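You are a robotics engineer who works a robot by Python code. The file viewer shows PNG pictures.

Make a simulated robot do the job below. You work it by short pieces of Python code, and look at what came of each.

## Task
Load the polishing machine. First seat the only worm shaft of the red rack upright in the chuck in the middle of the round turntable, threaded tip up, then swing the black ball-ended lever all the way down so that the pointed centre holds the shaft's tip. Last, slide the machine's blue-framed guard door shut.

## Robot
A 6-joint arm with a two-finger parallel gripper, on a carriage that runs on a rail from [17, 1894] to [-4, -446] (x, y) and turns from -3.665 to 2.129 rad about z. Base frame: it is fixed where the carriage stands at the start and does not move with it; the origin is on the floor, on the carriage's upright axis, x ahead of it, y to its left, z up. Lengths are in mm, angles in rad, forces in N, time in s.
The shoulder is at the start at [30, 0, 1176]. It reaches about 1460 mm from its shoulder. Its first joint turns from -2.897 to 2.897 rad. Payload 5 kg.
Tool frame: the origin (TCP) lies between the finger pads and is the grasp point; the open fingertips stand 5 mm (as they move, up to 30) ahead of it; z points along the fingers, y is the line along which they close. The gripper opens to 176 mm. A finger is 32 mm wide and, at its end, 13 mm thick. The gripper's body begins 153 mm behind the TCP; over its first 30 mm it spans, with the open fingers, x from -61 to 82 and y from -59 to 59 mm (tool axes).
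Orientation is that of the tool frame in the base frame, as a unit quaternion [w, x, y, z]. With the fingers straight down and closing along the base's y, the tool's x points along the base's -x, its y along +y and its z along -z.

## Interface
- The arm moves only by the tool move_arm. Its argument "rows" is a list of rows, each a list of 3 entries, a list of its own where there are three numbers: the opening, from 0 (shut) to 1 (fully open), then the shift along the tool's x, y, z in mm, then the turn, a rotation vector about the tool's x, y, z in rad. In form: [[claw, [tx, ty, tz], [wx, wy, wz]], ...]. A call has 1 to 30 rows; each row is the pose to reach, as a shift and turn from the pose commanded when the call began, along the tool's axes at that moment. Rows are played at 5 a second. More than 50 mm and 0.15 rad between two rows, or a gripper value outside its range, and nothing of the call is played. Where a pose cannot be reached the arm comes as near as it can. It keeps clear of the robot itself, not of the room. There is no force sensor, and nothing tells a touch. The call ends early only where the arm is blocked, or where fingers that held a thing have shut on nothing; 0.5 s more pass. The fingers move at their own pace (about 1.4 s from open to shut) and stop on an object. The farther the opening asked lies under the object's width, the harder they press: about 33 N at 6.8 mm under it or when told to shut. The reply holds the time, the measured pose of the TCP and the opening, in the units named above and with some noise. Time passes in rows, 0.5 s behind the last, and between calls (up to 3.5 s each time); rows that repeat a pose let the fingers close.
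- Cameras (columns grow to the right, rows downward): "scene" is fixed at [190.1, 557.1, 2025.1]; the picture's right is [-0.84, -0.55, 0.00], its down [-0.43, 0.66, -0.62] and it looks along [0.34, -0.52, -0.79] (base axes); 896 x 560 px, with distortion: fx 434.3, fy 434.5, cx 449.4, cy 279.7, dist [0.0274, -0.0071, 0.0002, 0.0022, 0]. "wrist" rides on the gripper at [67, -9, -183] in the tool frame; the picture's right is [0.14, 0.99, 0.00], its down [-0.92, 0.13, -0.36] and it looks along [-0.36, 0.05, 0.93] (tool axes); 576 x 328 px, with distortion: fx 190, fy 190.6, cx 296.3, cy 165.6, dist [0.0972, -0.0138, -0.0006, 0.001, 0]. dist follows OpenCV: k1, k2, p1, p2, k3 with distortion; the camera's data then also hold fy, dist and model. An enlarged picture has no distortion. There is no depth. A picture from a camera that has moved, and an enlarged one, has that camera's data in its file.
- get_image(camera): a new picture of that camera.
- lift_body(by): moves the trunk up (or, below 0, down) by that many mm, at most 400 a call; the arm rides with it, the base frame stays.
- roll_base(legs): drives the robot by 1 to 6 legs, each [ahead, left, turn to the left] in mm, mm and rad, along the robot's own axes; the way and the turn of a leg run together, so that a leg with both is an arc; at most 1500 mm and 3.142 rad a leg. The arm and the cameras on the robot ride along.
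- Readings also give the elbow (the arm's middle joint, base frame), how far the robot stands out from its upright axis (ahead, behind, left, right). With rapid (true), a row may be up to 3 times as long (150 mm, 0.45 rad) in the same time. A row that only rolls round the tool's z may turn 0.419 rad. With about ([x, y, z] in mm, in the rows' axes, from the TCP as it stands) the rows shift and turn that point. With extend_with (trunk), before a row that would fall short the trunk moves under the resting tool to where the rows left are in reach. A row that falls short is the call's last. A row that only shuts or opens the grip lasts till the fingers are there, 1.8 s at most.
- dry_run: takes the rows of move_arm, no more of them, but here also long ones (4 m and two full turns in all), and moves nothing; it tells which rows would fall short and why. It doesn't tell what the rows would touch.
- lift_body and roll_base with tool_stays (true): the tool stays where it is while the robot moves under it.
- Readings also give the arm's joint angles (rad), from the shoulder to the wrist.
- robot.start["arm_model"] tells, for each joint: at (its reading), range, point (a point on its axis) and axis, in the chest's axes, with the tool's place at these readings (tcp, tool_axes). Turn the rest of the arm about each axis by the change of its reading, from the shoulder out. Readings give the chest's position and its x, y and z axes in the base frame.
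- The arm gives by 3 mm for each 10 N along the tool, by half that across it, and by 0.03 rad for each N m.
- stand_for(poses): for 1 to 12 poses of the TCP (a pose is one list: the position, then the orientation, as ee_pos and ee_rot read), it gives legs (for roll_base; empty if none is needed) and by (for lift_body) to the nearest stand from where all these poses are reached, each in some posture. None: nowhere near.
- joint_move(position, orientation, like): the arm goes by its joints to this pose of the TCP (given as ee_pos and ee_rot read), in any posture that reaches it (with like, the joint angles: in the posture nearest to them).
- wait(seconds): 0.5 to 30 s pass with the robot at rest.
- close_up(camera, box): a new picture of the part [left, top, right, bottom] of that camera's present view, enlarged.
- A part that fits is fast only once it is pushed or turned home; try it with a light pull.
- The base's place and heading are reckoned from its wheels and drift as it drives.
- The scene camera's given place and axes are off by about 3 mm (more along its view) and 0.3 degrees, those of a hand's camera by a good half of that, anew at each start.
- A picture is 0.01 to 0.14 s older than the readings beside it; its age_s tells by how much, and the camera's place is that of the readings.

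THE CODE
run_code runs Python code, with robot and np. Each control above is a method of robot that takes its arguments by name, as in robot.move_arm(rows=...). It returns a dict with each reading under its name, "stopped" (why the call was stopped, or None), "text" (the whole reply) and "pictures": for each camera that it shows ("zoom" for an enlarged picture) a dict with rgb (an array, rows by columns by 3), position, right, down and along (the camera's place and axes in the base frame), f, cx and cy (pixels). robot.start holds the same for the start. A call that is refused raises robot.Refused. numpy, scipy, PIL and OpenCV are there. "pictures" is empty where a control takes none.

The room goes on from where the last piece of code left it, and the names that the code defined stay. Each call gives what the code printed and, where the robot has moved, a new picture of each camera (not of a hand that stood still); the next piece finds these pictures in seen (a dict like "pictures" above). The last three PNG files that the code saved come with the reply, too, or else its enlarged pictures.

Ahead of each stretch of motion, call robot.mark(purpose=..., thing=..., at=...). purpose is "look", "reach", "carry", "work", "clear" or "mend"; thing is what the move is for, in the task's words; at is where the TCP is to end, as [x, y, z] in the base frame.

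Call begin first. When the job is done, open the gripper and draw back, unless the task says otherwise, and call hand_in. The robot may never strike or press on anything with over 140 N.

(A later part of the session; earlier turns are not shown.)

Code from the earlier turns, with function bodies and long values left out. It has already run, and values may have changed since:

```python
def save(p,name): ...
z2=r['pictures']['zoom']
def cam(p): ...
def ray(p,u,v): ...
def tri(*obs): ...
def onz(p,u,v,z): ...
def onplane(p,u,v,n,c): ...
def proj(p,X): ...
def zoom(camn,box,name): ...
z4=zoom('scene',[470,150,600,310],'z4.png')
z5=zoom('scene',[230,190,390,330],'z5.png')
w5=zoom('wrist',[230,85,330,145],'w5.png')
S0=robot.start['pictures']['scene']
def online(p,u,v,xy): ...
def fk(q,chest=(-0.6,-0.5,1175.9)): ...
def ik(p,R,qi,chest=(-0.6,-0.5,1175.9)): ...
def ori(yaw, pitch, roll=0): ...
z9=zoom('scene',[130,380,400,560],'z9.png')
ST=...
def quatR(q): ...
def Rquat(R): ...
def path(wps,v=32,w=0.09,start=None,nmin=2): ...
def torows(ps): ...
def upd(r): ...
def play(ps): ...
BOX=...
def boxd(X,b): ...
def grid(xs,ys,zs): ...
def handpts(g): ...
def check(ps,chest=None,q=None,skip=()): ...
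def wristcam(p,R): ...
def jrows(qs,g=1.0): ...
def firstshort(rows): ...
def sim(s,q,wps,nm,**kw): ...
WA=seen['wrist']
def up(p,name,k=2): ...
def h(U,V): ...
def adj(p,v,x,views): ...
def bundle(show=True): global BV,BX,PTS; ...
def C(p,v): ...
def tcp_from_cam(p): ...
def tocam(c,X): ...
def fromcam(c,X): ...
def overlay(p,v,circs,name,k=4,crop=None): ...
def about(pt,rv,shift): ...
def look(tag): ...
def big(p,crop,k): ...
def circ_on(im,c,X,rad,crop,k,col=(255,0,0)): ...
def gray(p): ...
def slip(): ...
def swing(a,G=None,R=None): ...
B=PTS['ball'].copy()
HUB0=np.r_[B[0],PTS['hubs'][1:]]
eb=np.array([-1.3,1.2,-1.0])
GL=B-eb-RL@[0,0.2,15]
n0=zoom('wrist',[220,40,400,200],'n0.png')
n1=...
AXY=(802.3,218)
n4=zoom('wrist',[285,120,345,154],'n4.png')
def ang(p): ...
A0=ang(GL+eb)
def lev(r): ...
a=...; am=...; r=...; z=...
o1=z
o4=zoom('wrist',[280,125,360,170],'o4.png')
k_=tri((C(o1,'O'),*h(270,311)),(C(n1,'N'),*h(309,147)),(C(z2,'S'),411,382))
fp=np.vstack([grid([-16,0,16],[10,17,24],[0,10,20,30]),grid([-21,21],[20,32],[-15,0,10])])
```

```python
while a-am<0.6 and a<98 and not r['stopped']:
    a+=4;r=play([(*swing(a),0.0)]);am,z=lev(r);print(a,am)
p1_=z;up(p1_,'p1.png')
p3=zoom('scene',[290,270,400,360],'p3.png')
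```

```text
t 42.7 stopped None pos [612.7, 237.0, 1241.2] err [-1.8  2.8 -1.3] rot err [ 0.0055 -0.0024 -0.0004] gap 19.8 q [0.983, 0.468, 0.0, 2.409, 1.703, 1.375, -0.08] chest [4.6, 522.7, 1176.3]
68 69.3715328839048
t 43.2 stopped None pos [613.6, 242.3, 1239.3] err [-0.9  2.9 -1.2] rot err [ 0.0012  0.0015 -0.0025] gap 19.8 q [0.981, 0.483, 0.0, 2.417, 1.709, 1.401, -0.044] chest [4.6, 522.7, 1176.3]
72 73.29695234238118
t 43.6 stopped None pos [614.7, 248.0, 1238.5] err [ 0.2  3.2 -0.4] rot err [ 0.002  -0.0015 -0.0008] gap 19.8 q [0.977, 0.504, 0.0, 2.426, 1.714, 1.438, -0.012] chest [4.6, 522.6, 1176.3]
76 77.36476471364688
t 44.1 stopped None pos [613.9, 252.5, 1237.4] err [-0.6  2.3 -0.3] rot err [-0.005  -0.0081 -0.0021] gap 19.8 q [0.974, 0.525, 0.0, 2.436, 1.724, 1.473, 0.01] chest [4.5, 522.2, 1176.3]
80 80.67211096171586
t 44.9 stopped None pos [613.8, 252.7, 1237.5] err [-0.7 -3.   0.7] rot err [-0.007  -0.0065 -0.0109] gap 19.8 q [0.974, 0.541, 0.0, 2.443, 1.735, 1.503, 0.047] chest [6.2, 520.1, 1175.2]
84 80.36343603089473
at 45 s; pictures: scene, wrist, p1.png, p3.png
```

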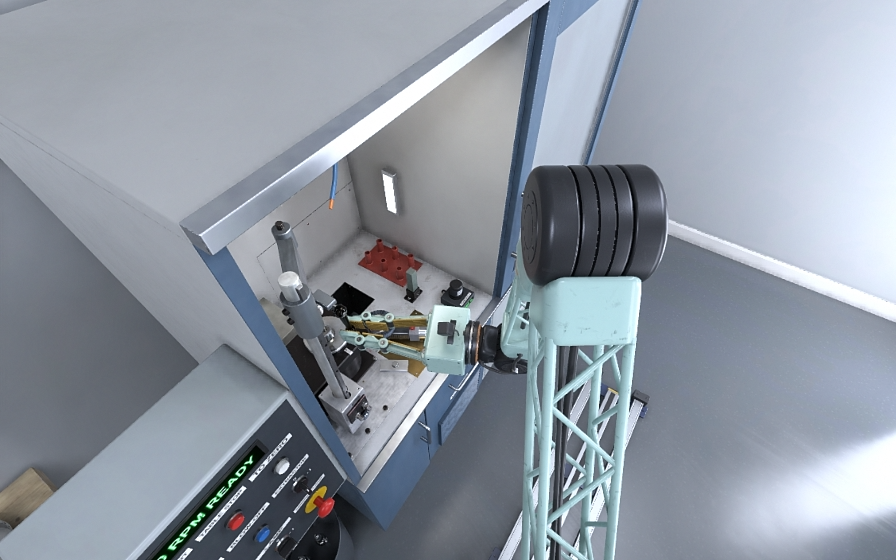

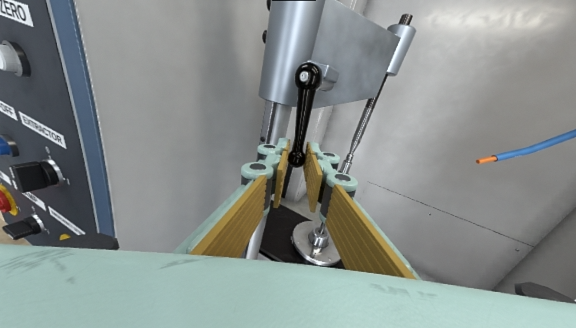

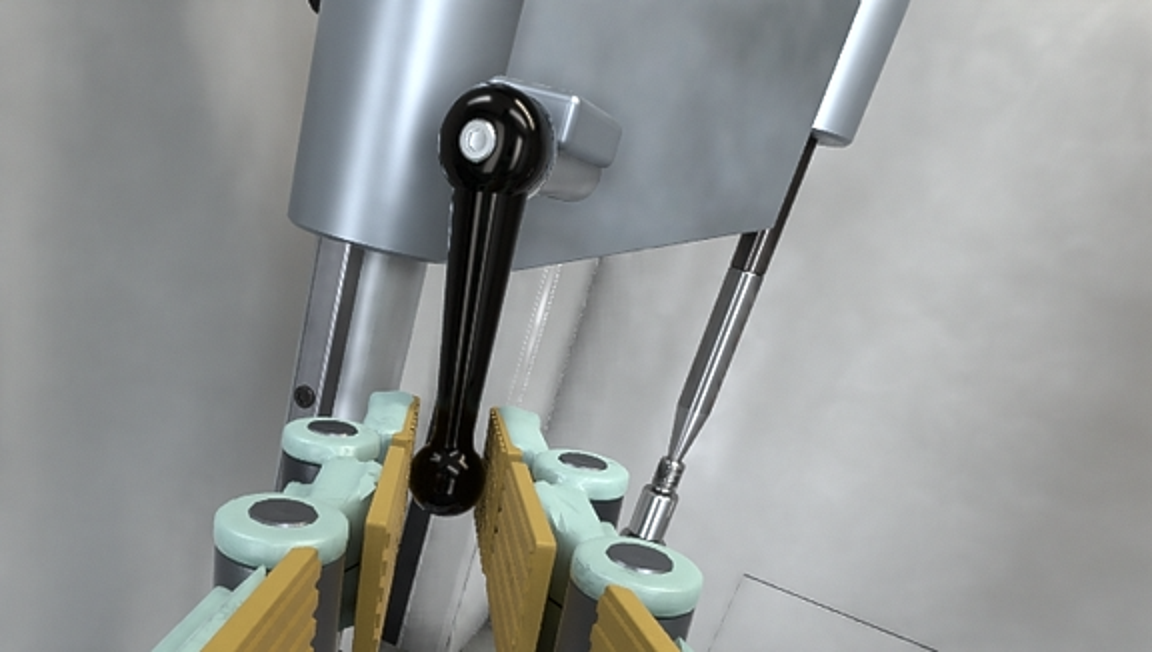

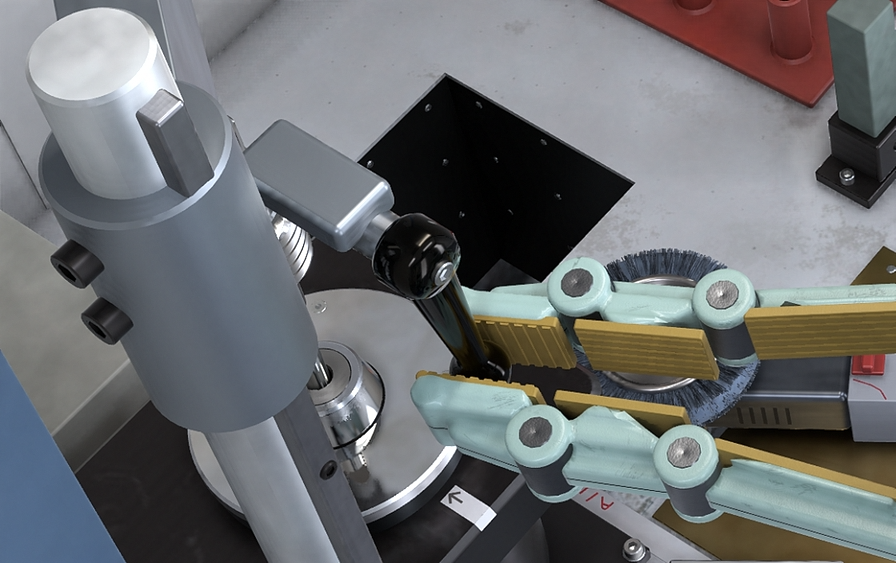

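```python
Hs=[tri((C(z4,'S'),406,155),(C(w5,'0'),240,236)),tri((C(z4,'S'),369,367),(C(w5,'0'),280,177)),tri((C(z4,'S'),457,180),(C(w5,'0'),249,146)),tri((C(z4,'S'),415,378),(C(w5,'0'),286,114))]
print(Hs)
def vline(*obs):
    A=[];b=[]
    for p,u,v in obs:
        o,d=ray(p,u,v);n=np.array([-d[1],d[0]]);n/=np.linalg.norm(n);A.append(n);b.append(n@o[:2])
    x=np.linalg.lstsq(np.array(A),np.array(b),rcond=None)[0];return x,(np.array(A)@x-b).round(1)
print(vline((C(z4,'S'),437,278),(C(WA,'A'),397,92),(C(w5,'0'),268,126)))
print('bar d',21/z4['f']*tocam(C(z4,'S'),[467,-310,1130])[2])
print('door edges',onplane(C(z4,'S'),330,520,[1,0,0],510),onplane(C(z4,'S'),620,118,[1,0,0],504),'post',onplane(C(z9,'S'),748,308,[1,0,0],545),onplane(C(z9,'S'),733,335,[1,0,0],545),onz(C(z9,'S'),757,355,838))
HB=np.array([466.,-310,1195]);gD=56/176
RD=ori(26,35,180);GD=HB-RD@[0,0,12];PD=GD-RD[:,2]*75
pr,Rr=swing(80.5);g42=44/176
s=dict(p=pr,R=Rr,g=g42)
ps1=path([(pr-Rr[:,2]*90,Rr,g42)],start=s,v=26)
BOX['lever']=([614,245,1222],[640,282,1331])
q=check(ps1)
s=dict(p=ps1[-1][0],R=Rr,g=g42)
ps2=path([((440,60,1245),ori(22,15,176),gD),((398,-200,1245),ori(24,30,180),gD),(PD,RD,gD)],start=s,v=38)
q=check(ps2,q=q)
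s=dict(p=GD,R=RD,g=0.08)
ps3=path([(GD+[3.2,360,0],ori(32,35,180),0.08),(GD+[6.5,725,0],ori(54,35,180),0.08)],start=s,v=30)
q=check(ps3,q=q,skip=('handle',))
print(fk(q,ST['chest'])[2].round())
sub=ps1[-1:]+ps2[::2]+ps2[-1:]+ps3[::2]+ps3[-1:]
print(len(sub),robot.dry_run(rows=torows(sub))['text'])
```

```text
[(array([ 511.2, -309.7, 1250.3]), [0.2, 0.2]), (array([ 511. , -309.2, 1009.1]), [0.3, 0.3]), (array([ 466.1, -309.3, 1246.9]), [1.8, 1.8]), (array([ 465.8, -308.2, 1022.8]), [1.3, 1.3])]
(array([ 467.3294019 , -312.86548474]), array([-0.9, -0.4,  0.8]))
bar d 17.02290592762193
door edges [ 510.  -275.2  818.7] [ 504.  -993.4  820. ] post [545.  423.2 798.4] [545.  445.1 787.3] [504.9 450.4 838. ]
n 5 ik 0.0 qend [1.16 0.51 0.   2.45 1.54 1.51 0.04] q4max 2.45 dqmax 0.05 {'column': (24, 'hand', 0), 'lever': (0, 'hand', 0), 'gear': (46, 'hand', 0), 'sleeve': (33, 'hand', 0), 'key': (21, 'hand', 0)}
n 17 ik 0.0 qend [1.45 0.88 0.   1.03 0.89 1.63 1.1 ] q4max 2.43 dqmax 0.14 {'rwall': (61, 'hand', 16), 'handle': (13, 'hand', 14)}
n 26 ik 0.0 qend [0.89 0.22 0.   2.49 1.07 1.13 0.47] q4max 2.49 dqmax 0.09 {'rwall': (13, 'hand', 1), 'lwall': (36, 'hand', 25)}
[[  36.  520.  997.]
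 [  36.  520. 1175.]
 [  63.  487. 1365.]
 [ 152.  377. 1800.]
 [ 218.  295. 1683.]
 [ 303.  190. 1393.]
 [ 337.  236. 1353.]]
25 every row is in reach
at 45 s; pictures: scene, wrist
```

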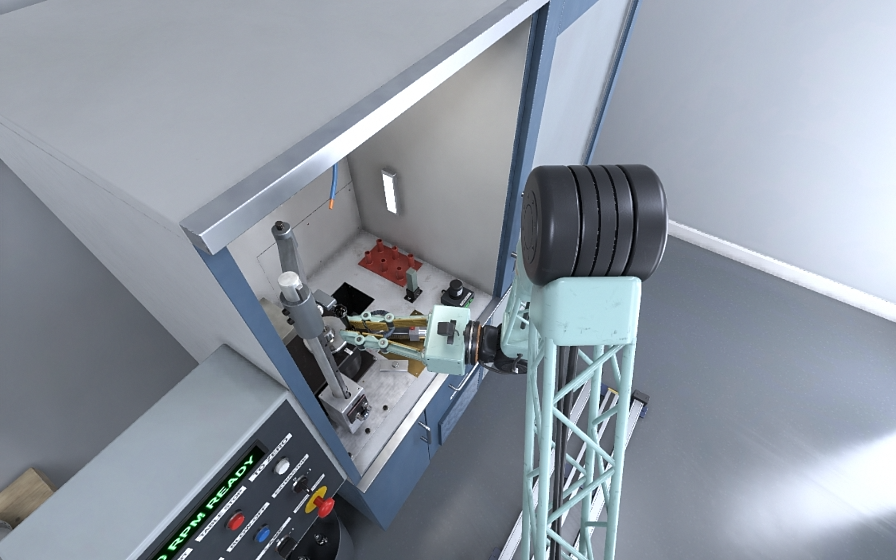

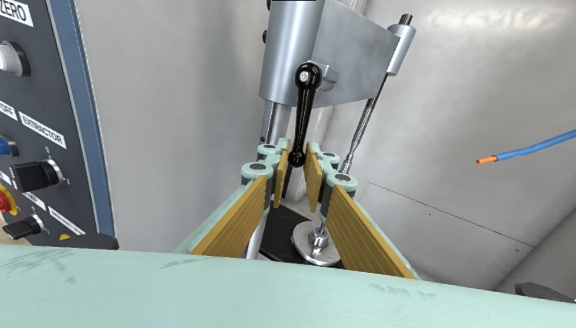

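```python
robot.mark(purpose="clear",thing="black ball-ended lever",at=ps1[-1][0].tolist())
r=play([(pr,Rr,0.0),(pr,Rr,g42)]+ps1)
q1_=zoom('wrist',[240,70,420,240],'q1.png');up(q1_,'q1.png')
q2_=zoom('wrist',[310,150,370,190],'q2.png');up(q2_,'q2.png')
q3_=zoom('scene',[290,270,400,360],'q3.png')
```

```text
t 47.1 stopped None pos [531.7, 213.5, 1242.3] err [-1.3  0.1 -1.5] rot err [ 0.0038  0.0047 -0.0005] gap 44.1 q [1.159, 0.51, 0.0, 2.447, 1.541, 1.504, 0.04] chest [4.6, 521.7, 1176.5]
at 47 s; pictures: scene, wrist, q1.png, q2.png, q3.png
```

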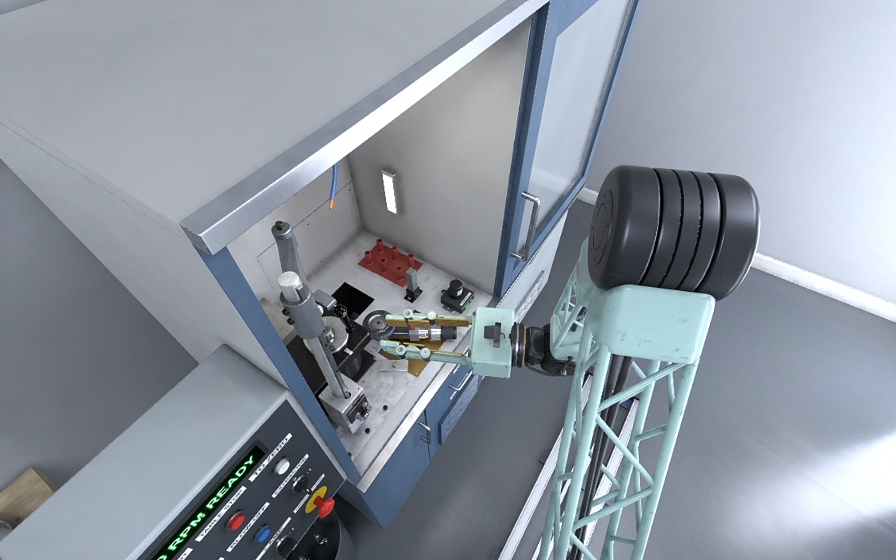

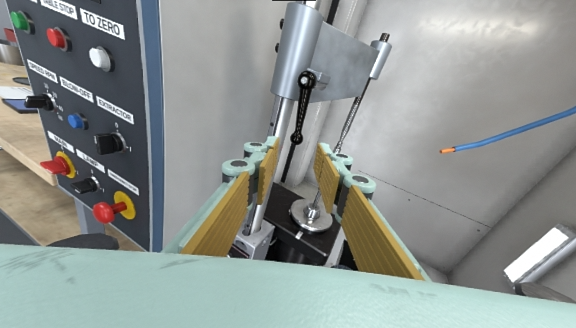

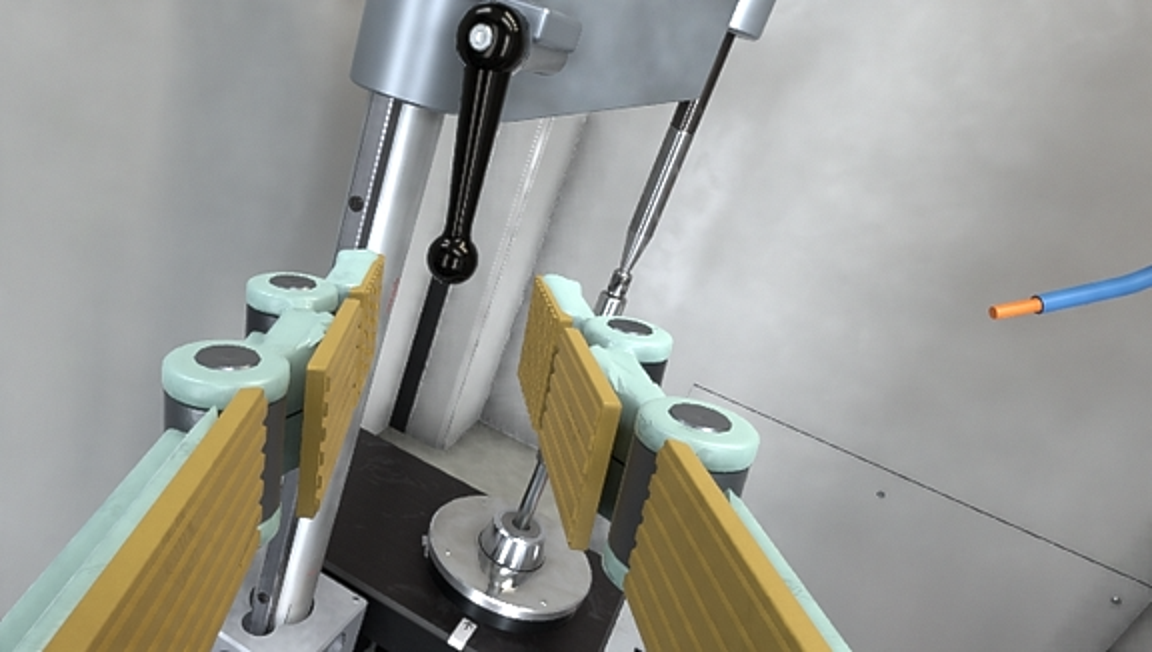

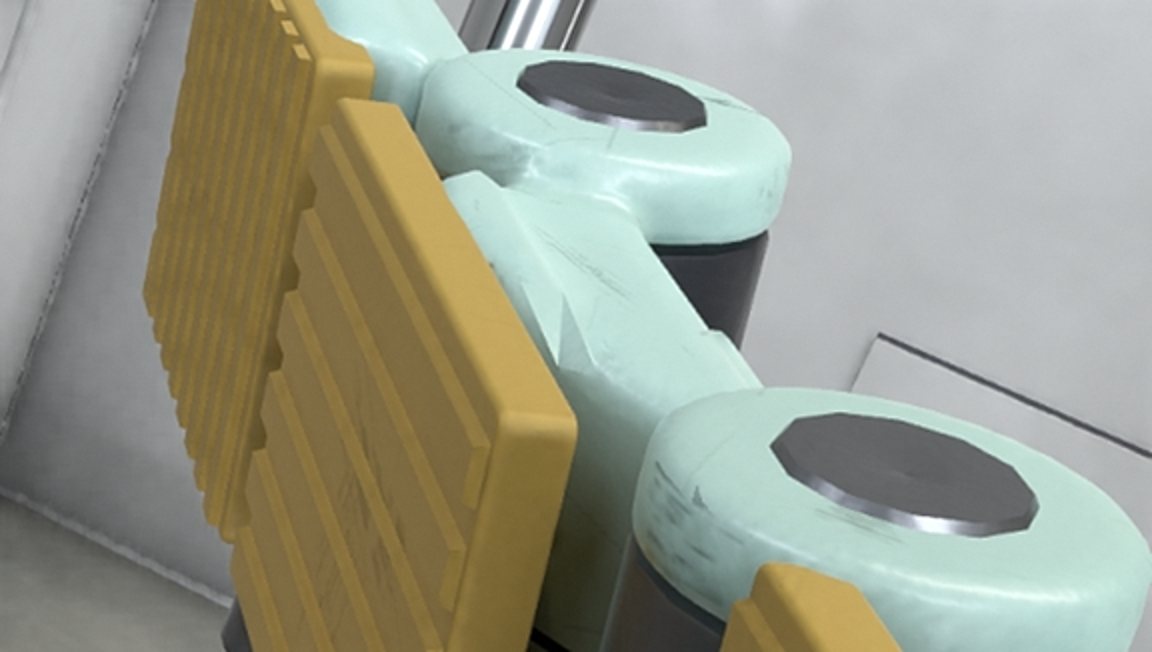

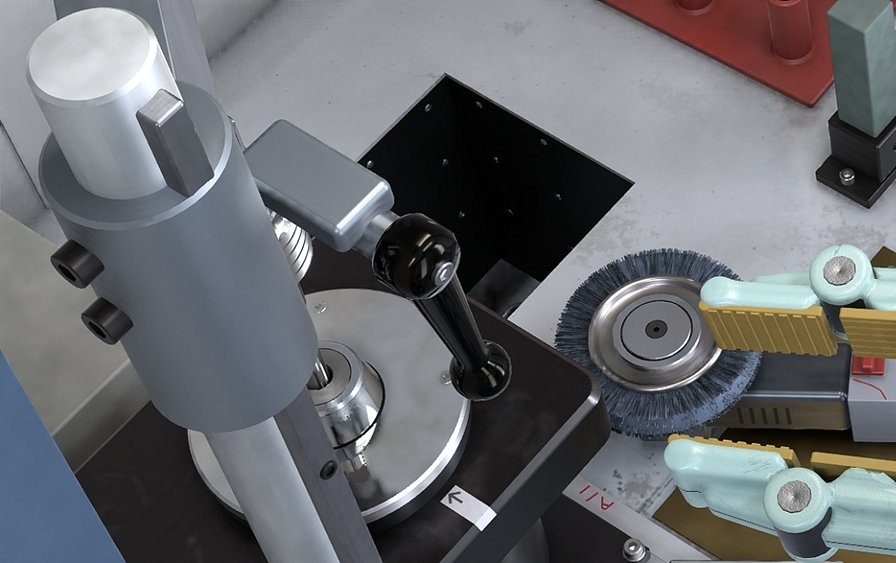

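```python
WQ=seen['wrist']
bq=tri((C(q1_,'Q'),*h(452,258)),(C(q3_,'S'),481,371));print('ball',bq,ang(bq[0])-ang(B))
print('estop',tri((C(WQ,'Q'),103,212),(C(z9,'S'),638,400)),'extractor',tri((C(WQ,'Q'),98,144),(C(z9,'S'),581,344)),'zero',tri((C(WQ,'Q'),97,57),(C(z9,'S'),502,273)))
RD=ori(24,35,180);HB=np.array([467.,-311,1195]);GD=HB-RD@[0,0,12];PD=GD-RD[:,2]*80
ps2=path([((440,60,1245),ori(22,15,176),gD),((392,-200,1247),ori(23,30,180),gD),(PD,RD,gD)],v=38)
check(ps2);d=robot.dry_run(rows=torows(ps2))['text'];print(d)
if 'every row' in d:
    robot.mark(purpose="reach",thing="guard door",at=GD.tolist())
    r=play(ps2)
    s1=zoom('wrist',[220,80,400,250],'s1.png');up(s1,'s1.png')
    s3=zoom('scene',[490,160,620,290],'s3.png')
```

```text
ball (array([ 626.7,  257.4, 1236.3]), [0.4, 0.4]) 79.89560221459656
estop (array([511.6, 529.3, 997.7]), [0.1, 0.1]) extractor (array([ 518.2,  528.6, 1131.8]), [0.9, 0.9]) zero (array([ 532.5,  529.3, 1256.5]), [0.4, 0.4])
n 17 ik 0.0 qend [1.45 0.87 0.   1.06 0.9  1.6  1.11] q4max 2.43 dqmax 0.13 {'rwall': (65, 'hand', 16), 'handle': (19, 'hand', 14)}
every row is in reach
t 51.0 stopped None pos [398.9, -340.7, 1246.4] err [ 0.7  1.  -1.4] rot err [0.0044 0.0025 0.0037] gap 55.9 q [1.454, 0.869, 0.0, 1.059, 0.894, 1.602, 1.11] chest [4.6, 521.9, 1176.5]
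at 51 s; pictures: scene, wrist, s1.png, s3.png
```

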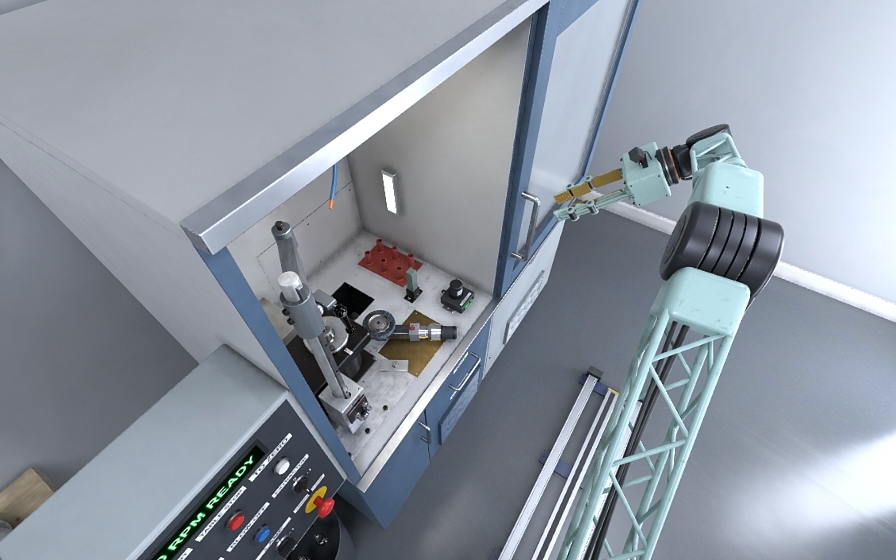

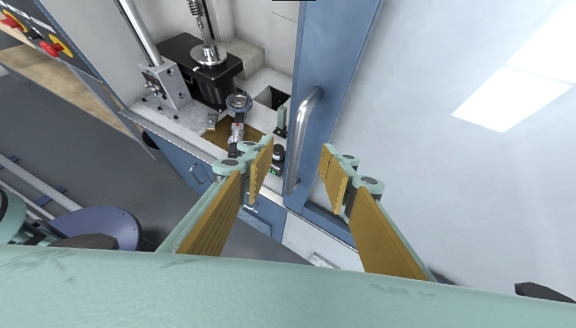

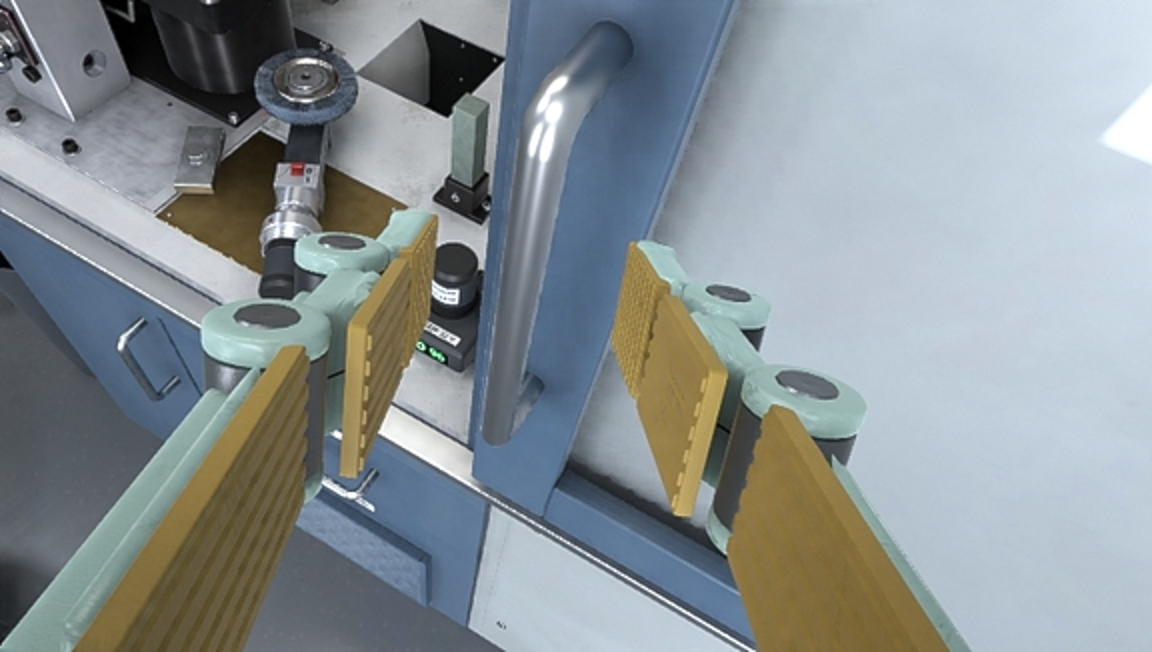

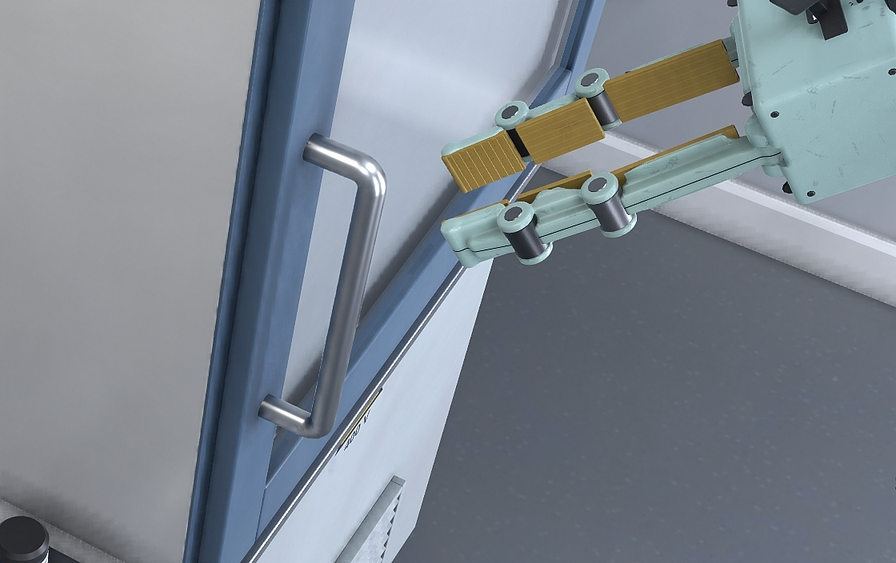

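```python
WS=seen['wrist']
xy,res=vline((C(s1,'T'),*h(528,235)),(C(s1,'T'),*h(505,385)),(C(s3,'S'),362,240),(C(s3,'S'),333,370));print(xy,res)
cS0=C(S0,'S');a_=onz(C(z9,'S'),757,355,838);b_=onz(C(z4,'S'),623,121,838);c_=onz(C(z4,'S'),313,560,838);print(a_,c_,b_,(a_[0]-b_[0])/(a_[1]-b_[1]))
es=tcp_from_cam(WS)[0]-ST['p'];print(es)
GD=np.r_[xy,1195]-RD@[0,0.3,12]-np.array([-0.5,1.0,-1.0])
r=play(path([(GD,RD,gD*0.85)],v=24)+[(GD,RD,0.0)])
t1=zoom('wrist',[220,80,400,250],'t1.png');up(t1,'t1.png')
t3=zoom('scene',[490,160,620,290],'t3.png')
```

```text
[ 467.0616276  -309.89378156] [-0.6  0.6  0.3 -0.3]
[504.9 450.4 838. ] [ 496.  -212.8  838. ] [ 494.2 -967.   838. ] 0.00754903344151262
[-0.44142624  2.70750548  0.1878581 ]
t 53.2 stopped None pos [457.9, -313.5, 1203.6] err [-0.6  1.1  0.7] rot err [-0.0043  0.0006 -0.0008] gap 17.7 q [1.389, 0.859, 0.0, 1.182, 0.925, 1.48, 1.056] chest [4.6, 521.6, 1176.5]
at 53 s; pictures: scene, wrist, t1.png, t3.png
```

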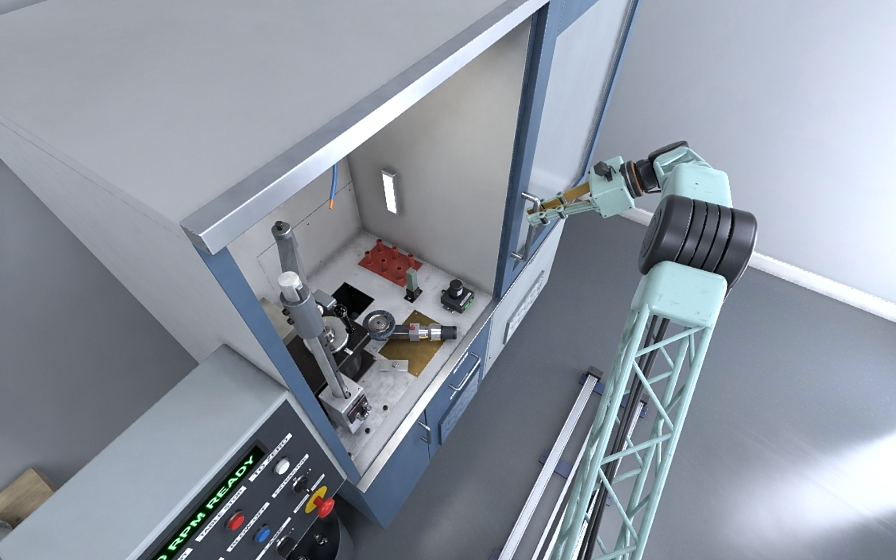

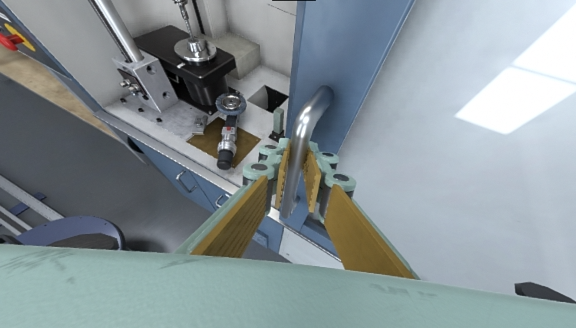

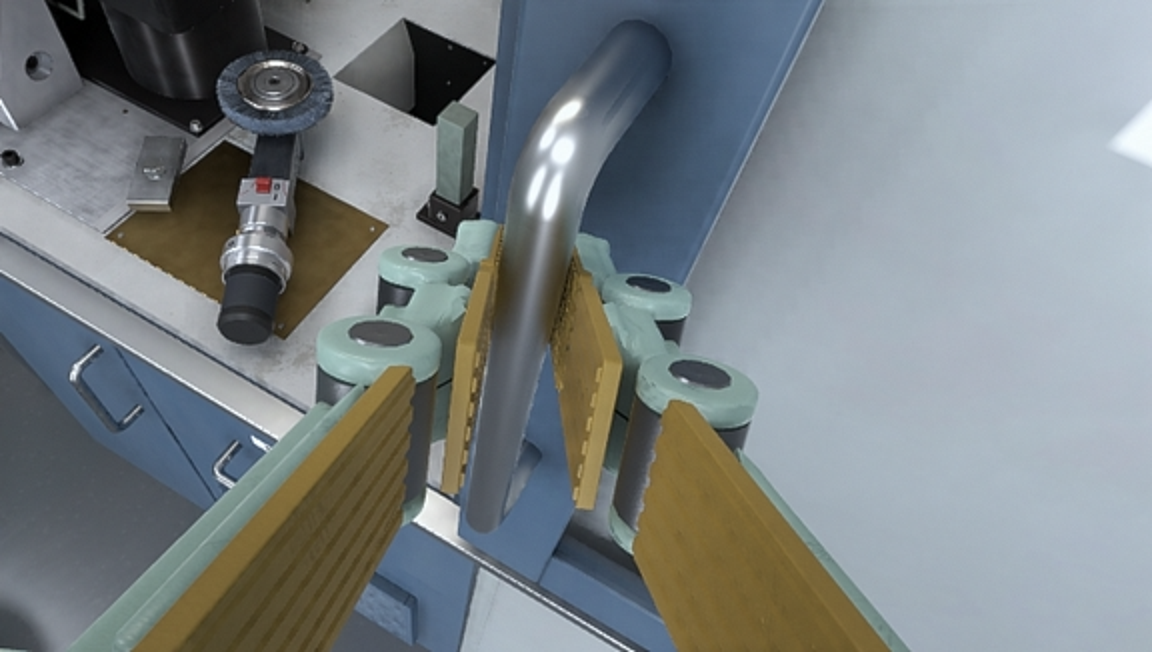

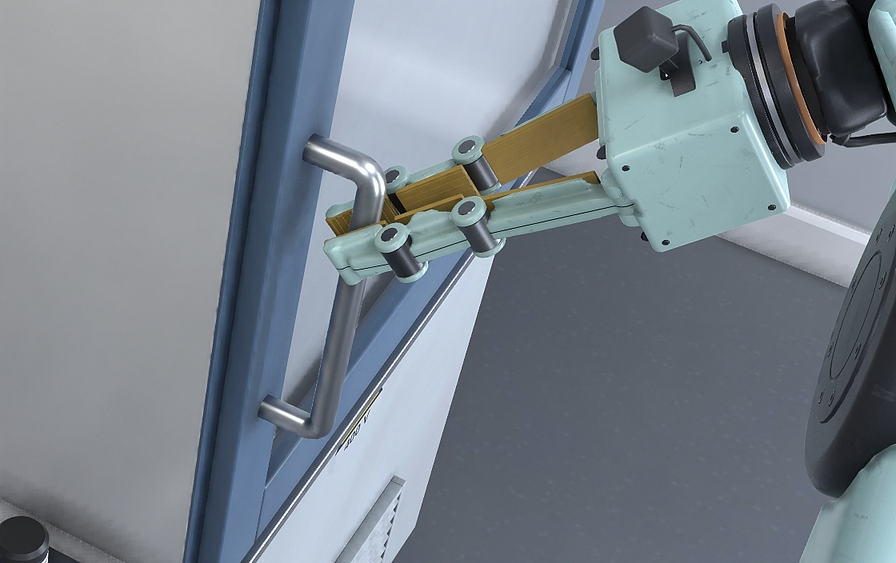

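```python
H0=GD+RD@[0,0.3,12]
def door(s):
    R=ori(24+30*min(1,s/715)**1.6,35,180);return H0+s*np.array([0.0085,1,0])-R@[0,0.3,12],R,0.0
n=29;k=np.arange(n);vel=np.minimum(1,np.minimum(k+1,n-k)/5.0);ss=np.cumsum(vel)/vel.sum()*655
ps=[door(s) for s in ss]
q=check(ps,skip=('handle',));check([door(s) for s in (680,715,740)],q=q)
d=robot.dry_run(rows=torows(ps))['text'];print(d)
if 'every row' in d:
    robot.mark(purpose="work",thing="guard door",at=door(720)[0].tolist())
    r=play(ps)
    u1=zoom('wrist',[150,20,420,250],'u1.png');up(u1,'u1.png')
    u2=zoom('scene',[170,200,300,330],'u2.png')
    u3=zoom('scene',[300,410,420,510],'u3.png')
```

```text
n 29 ik 0.0 qend [0.99 0.27 0.   2.4  1.03 1.16 0.5 ] q4max 2.4 dqmax 0.07 {'rwall': (15, 'hand', 3)}
n 3 ik 0.0 qend [0.87 0.21 0.   2.49 1.09 1.12 0.47] q4max 2.49 dqmax 0.05 {'lwall': (37, 'hand', 2)}
every row is in reach
t 59.4 stopped None pos [468.0, 337.0, 1202.2] err [ 1.4  0.2 -0.7] rot err [-0.0034  0.0025 -0.0123] gap 17.7 q [0.993, 0.26, 0.0, 2.405, 1.033, 1.15, 0.501] chest [4.8, 521.8, 1176.5]
at 59 s; pictures: scene, wrist, u1.png, u2.png, u3.png
```

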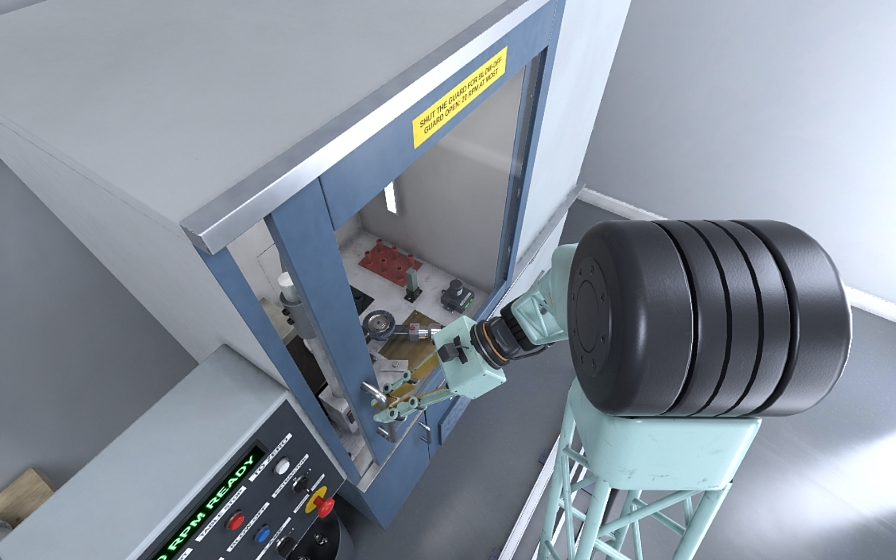

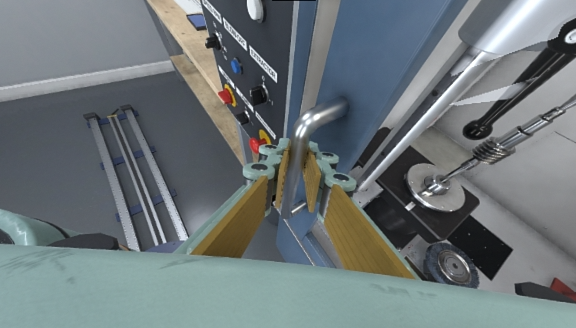

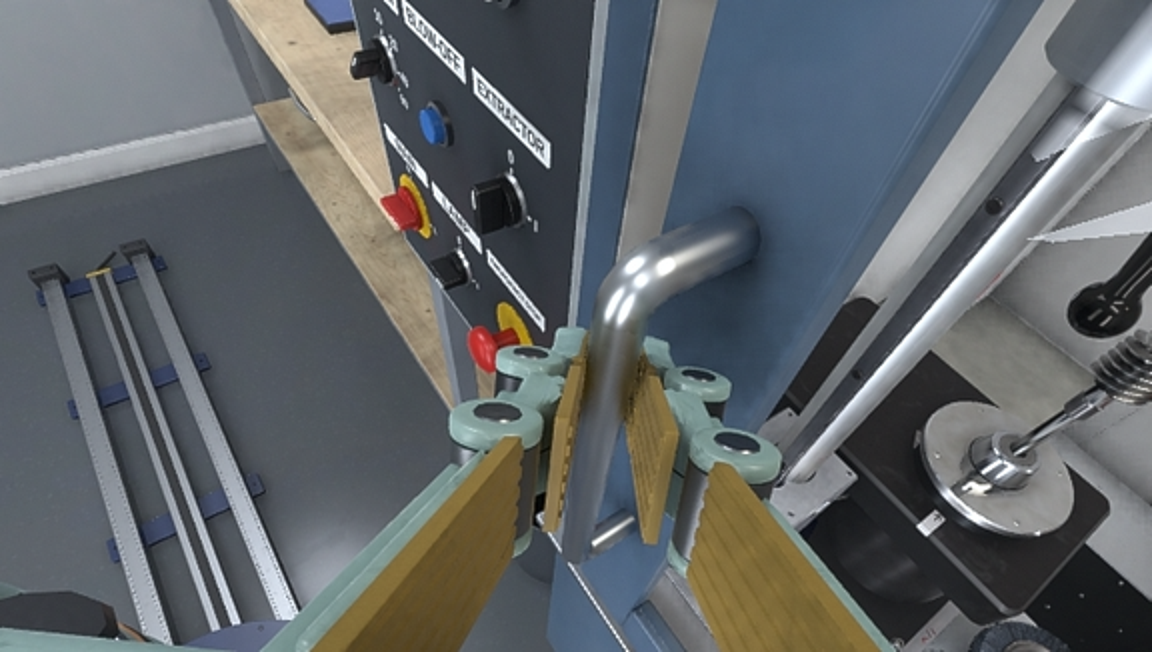

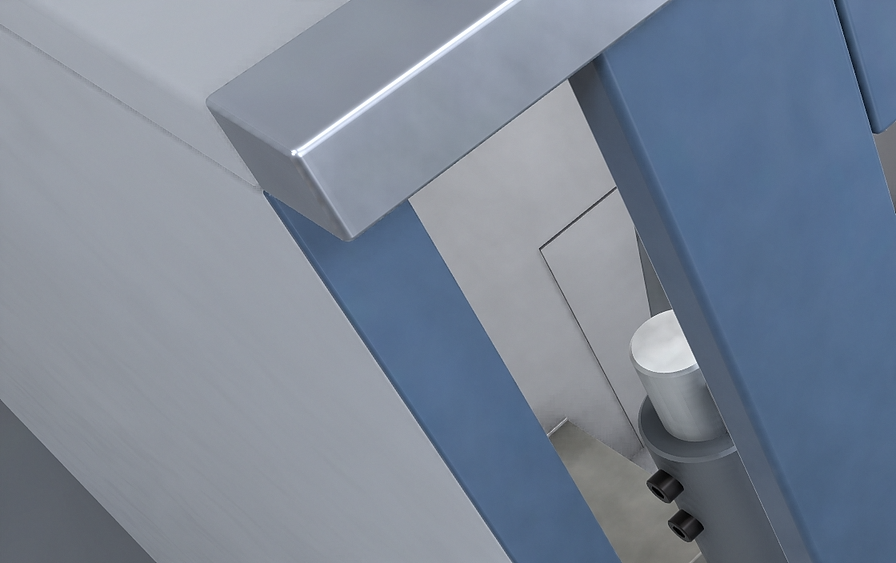

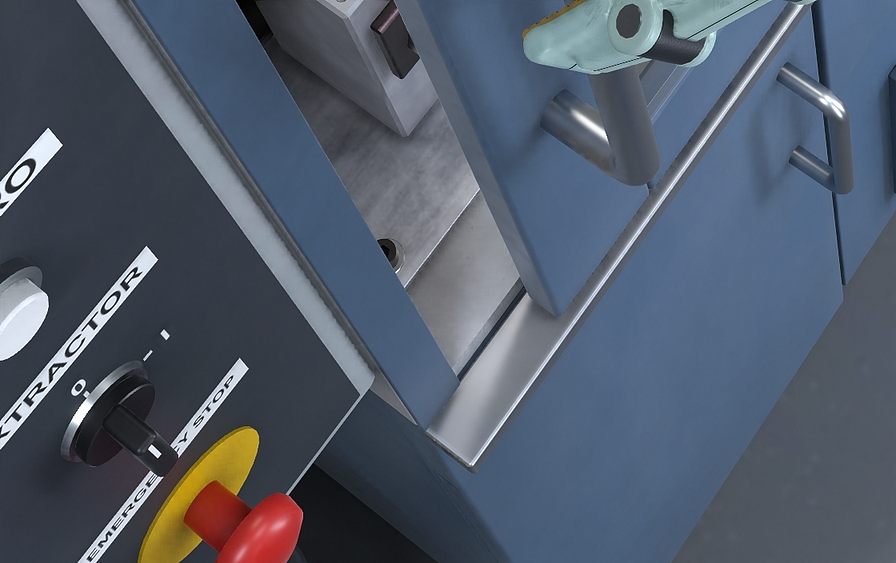

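```python
print('edge',onplane(C(u2,'S'),700,315,[1,0,0],517),'post',onplane(C(u2,'S'),500,355,[1,0,0],541),onplane(C(u2,'S'),400,395,[1,0,0],541),'track end',onplane(C(u2,'S'),350,238,[1,0,0],508))
def lag(r):
    t=tcp_from_cam(robot.get_image(camera='wrist')['pictures']['wrist'])[0];return ST['p'][1]-(r['ee_pos'][1]+t[1])/2
sd=706
r=play([door(s) for s in (663,675,687,697,703,706)]);L=lag(r);print(sd,L)
while L<3.5 and sd<745 and not r['stopped']:
    r=play([door(sd+4.5),door(sd+9)]);sd+=9;L=lag(r);print(sd,L)
v1=zoom('wrist',[150,20,420,250],'v1.png');up(v1,'v1.png')
v2=zoom('scene',[170,200,300,330],'v2.png')
v3=zoom('scene',[300,410,420,510],'v3.png')
```

```text
edge [ 517.   381.1 1625.5] post [ 541.   423.7 1636.9] [ 541.   449.5 1648.8] track end [ 508.   450.2 1727.9]
t 60.9 stopped None pos [467.6, 386.2, 1201.3] err [ 0.1 -1.2 -1.6] rot err [-0.0036  0.0029 -0.0127] gap 17.7 q [0.92, 0.234, 0.0, 2.452, 1.052, 1.134, 0.487] chest [5.1, 521.5, 1176.4]
706 0.9255545433118755
t 61.7 stopped None pos [469.5, 396.6, 1202.8] err [ 1.9  0.3 -0.1] rot err [-0.0034  0.0019 -0.0084] gap 17.7 q [0.902, 0.229, 0.0, 2.463, 1.059, 1.131, 0.48] chest [4.9, 521.7, 1176.5]
715 -1.1485334366281563
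t 62.4 stopped None pos [468.1, 407.4, 1202.9] err [0.4 2.1 0. ] rot err [ 0.0022 -0.0013 -0.006 ] gap 17.7 q [0.89, 0.225, 0.0, 2.477, 1.075, 1.127, 0.473] chest [4.9, 521.8, 1176.5]
724 -2.531385906628145
t 63.1 stopped None pos [468.1, 407.6, 1202.9] err [ 0.3 -6.7  0. ] rot err [-0.0022 -0.0005 -0.008 ] gap 17.7 q [0.883, 0.218, 0.0, 2.478, 1.075, 1.121, 0.478] chest [6.0, 520.5, 1175.4]
733 6.279271913371815
at 63 s; pictures: scene, wrist, v1.png, v2.png, v3.png
```

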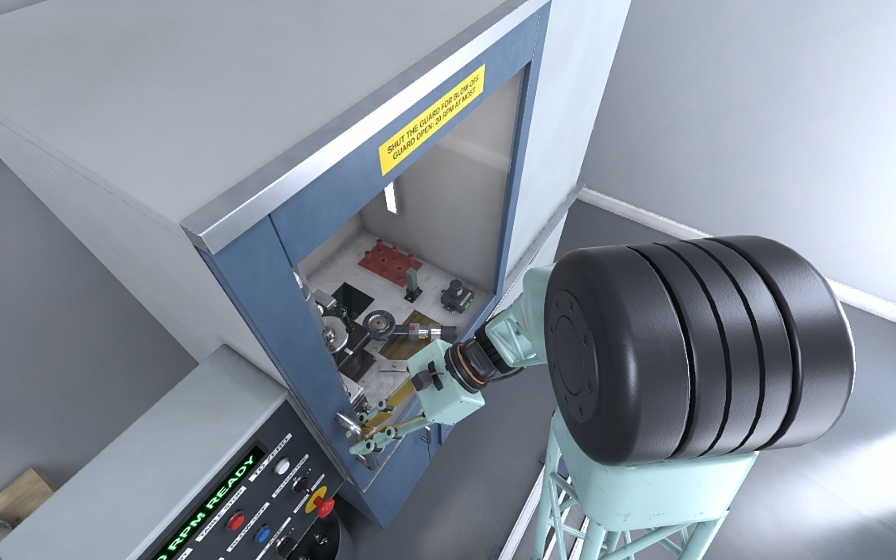

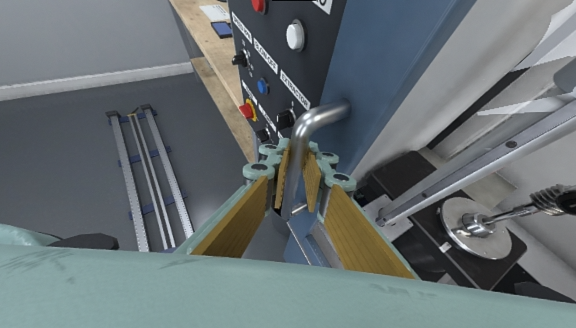

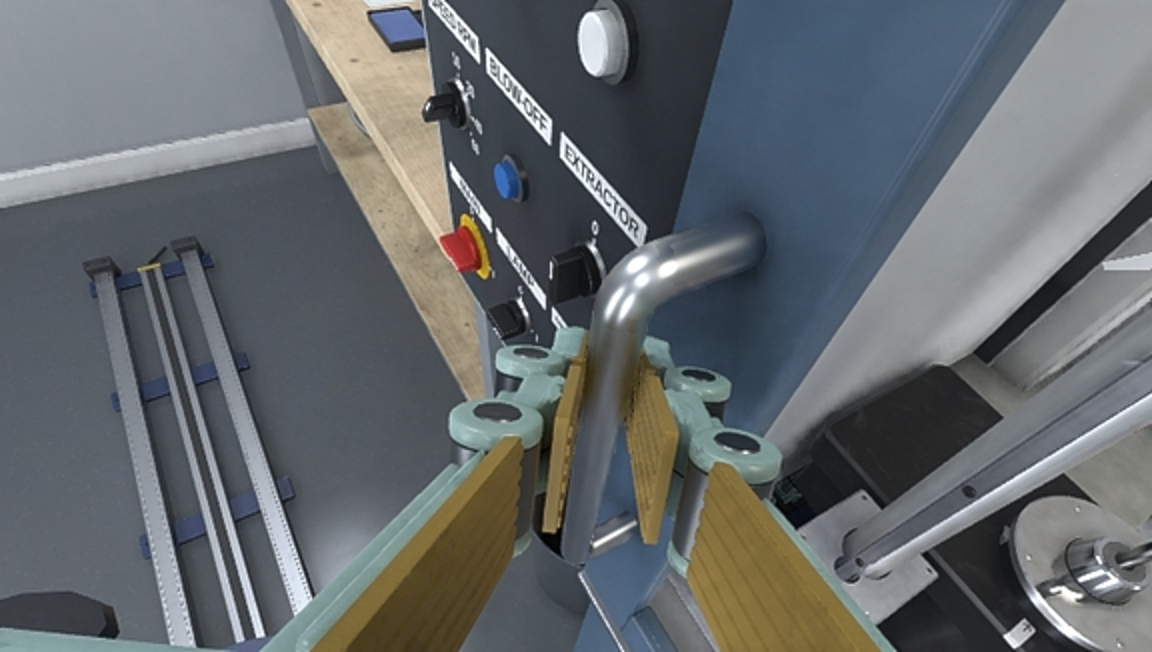

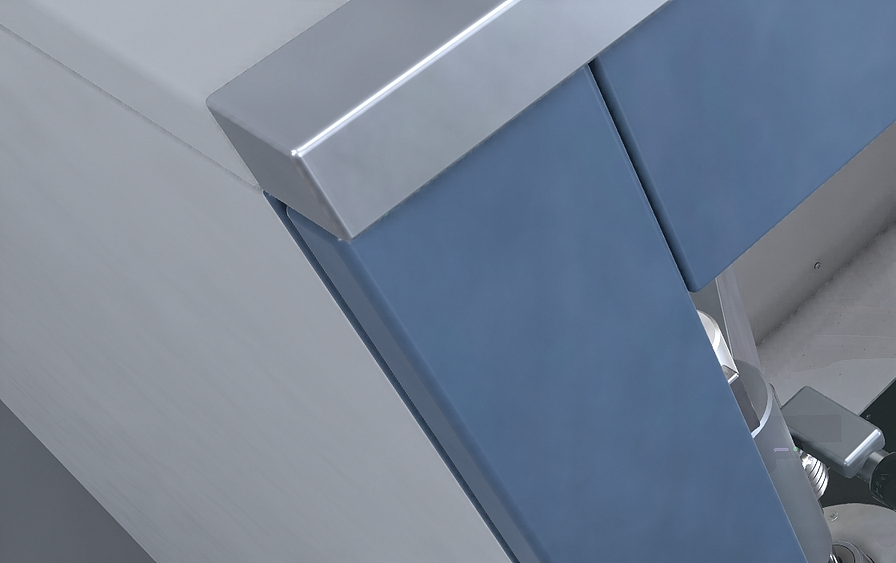

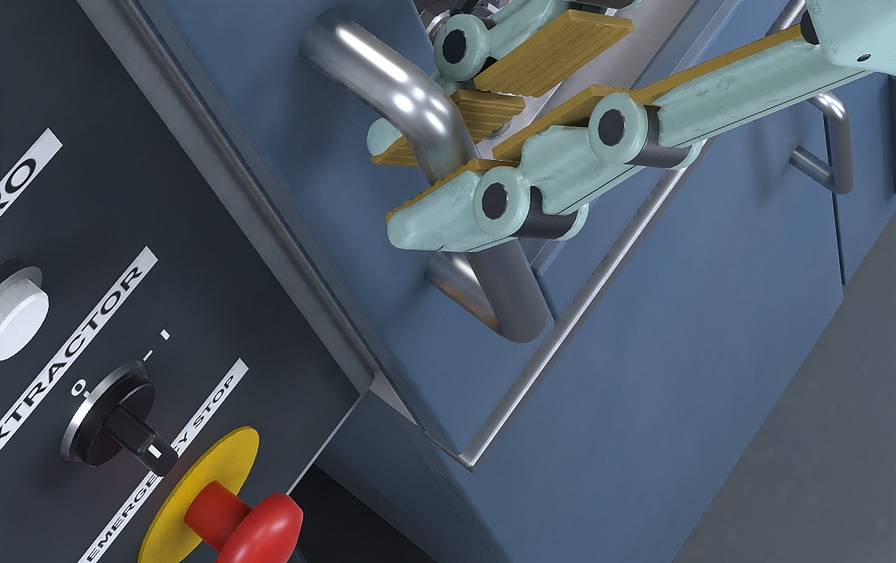

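```python
pe,Re,_=door(727);g32=32/176
s=dict(p=pe,R=Re,g=g32)
ps=path([(pe-Re[:,2]*60,Re,g32),((385,315,1270),Re,0.5),((335,280,1285),Re,1.0)],start=s,v=22)
check(ps);print(max((handpts(g)@R.T+p)[:,0].max() for p,R,g in ps[3:]))
full=[(pe,Re,0.0),(pe,Re,g32)]+ps
d=robot.dry_run(rows=torows(full))['text'];print(d)
if 'every row' in d:
    robot.mark(purpose="clear",thing="guard door",at=ps[-1][0].tolist())
    r=play(full)
    x2=zoom('scene',[170,200,300,330],'x2.png')
    x3=zoom('scene',[290,270,400,360],'x3.png')
    x4=zoom('scene',[130,380,400,560],'x4.png')
```

```text
n 11 ik 0.0 qend [1.28 0.16 0.   2.29 0.72 1.44 0.54] q4max 2.47 dqmax 0.04 {'lwall': (33, 'hand', 0)}
476.7937020759761
every row is in reach
t 66.6 stopped None pos [336.6, 281.4, 1285.2] err [1.6 1.4 0.2] rot err [ 0.0005  0.0018 -0.0012] gap 176.1 q [1.274, 0.159, 0.0, 2.293, 0.721, 1.442, 0.539] chest [6.3, 521.5, 1176.2]
at 67 s; pictures: scene, wrist, x2.png, x3.png, x4.png
```

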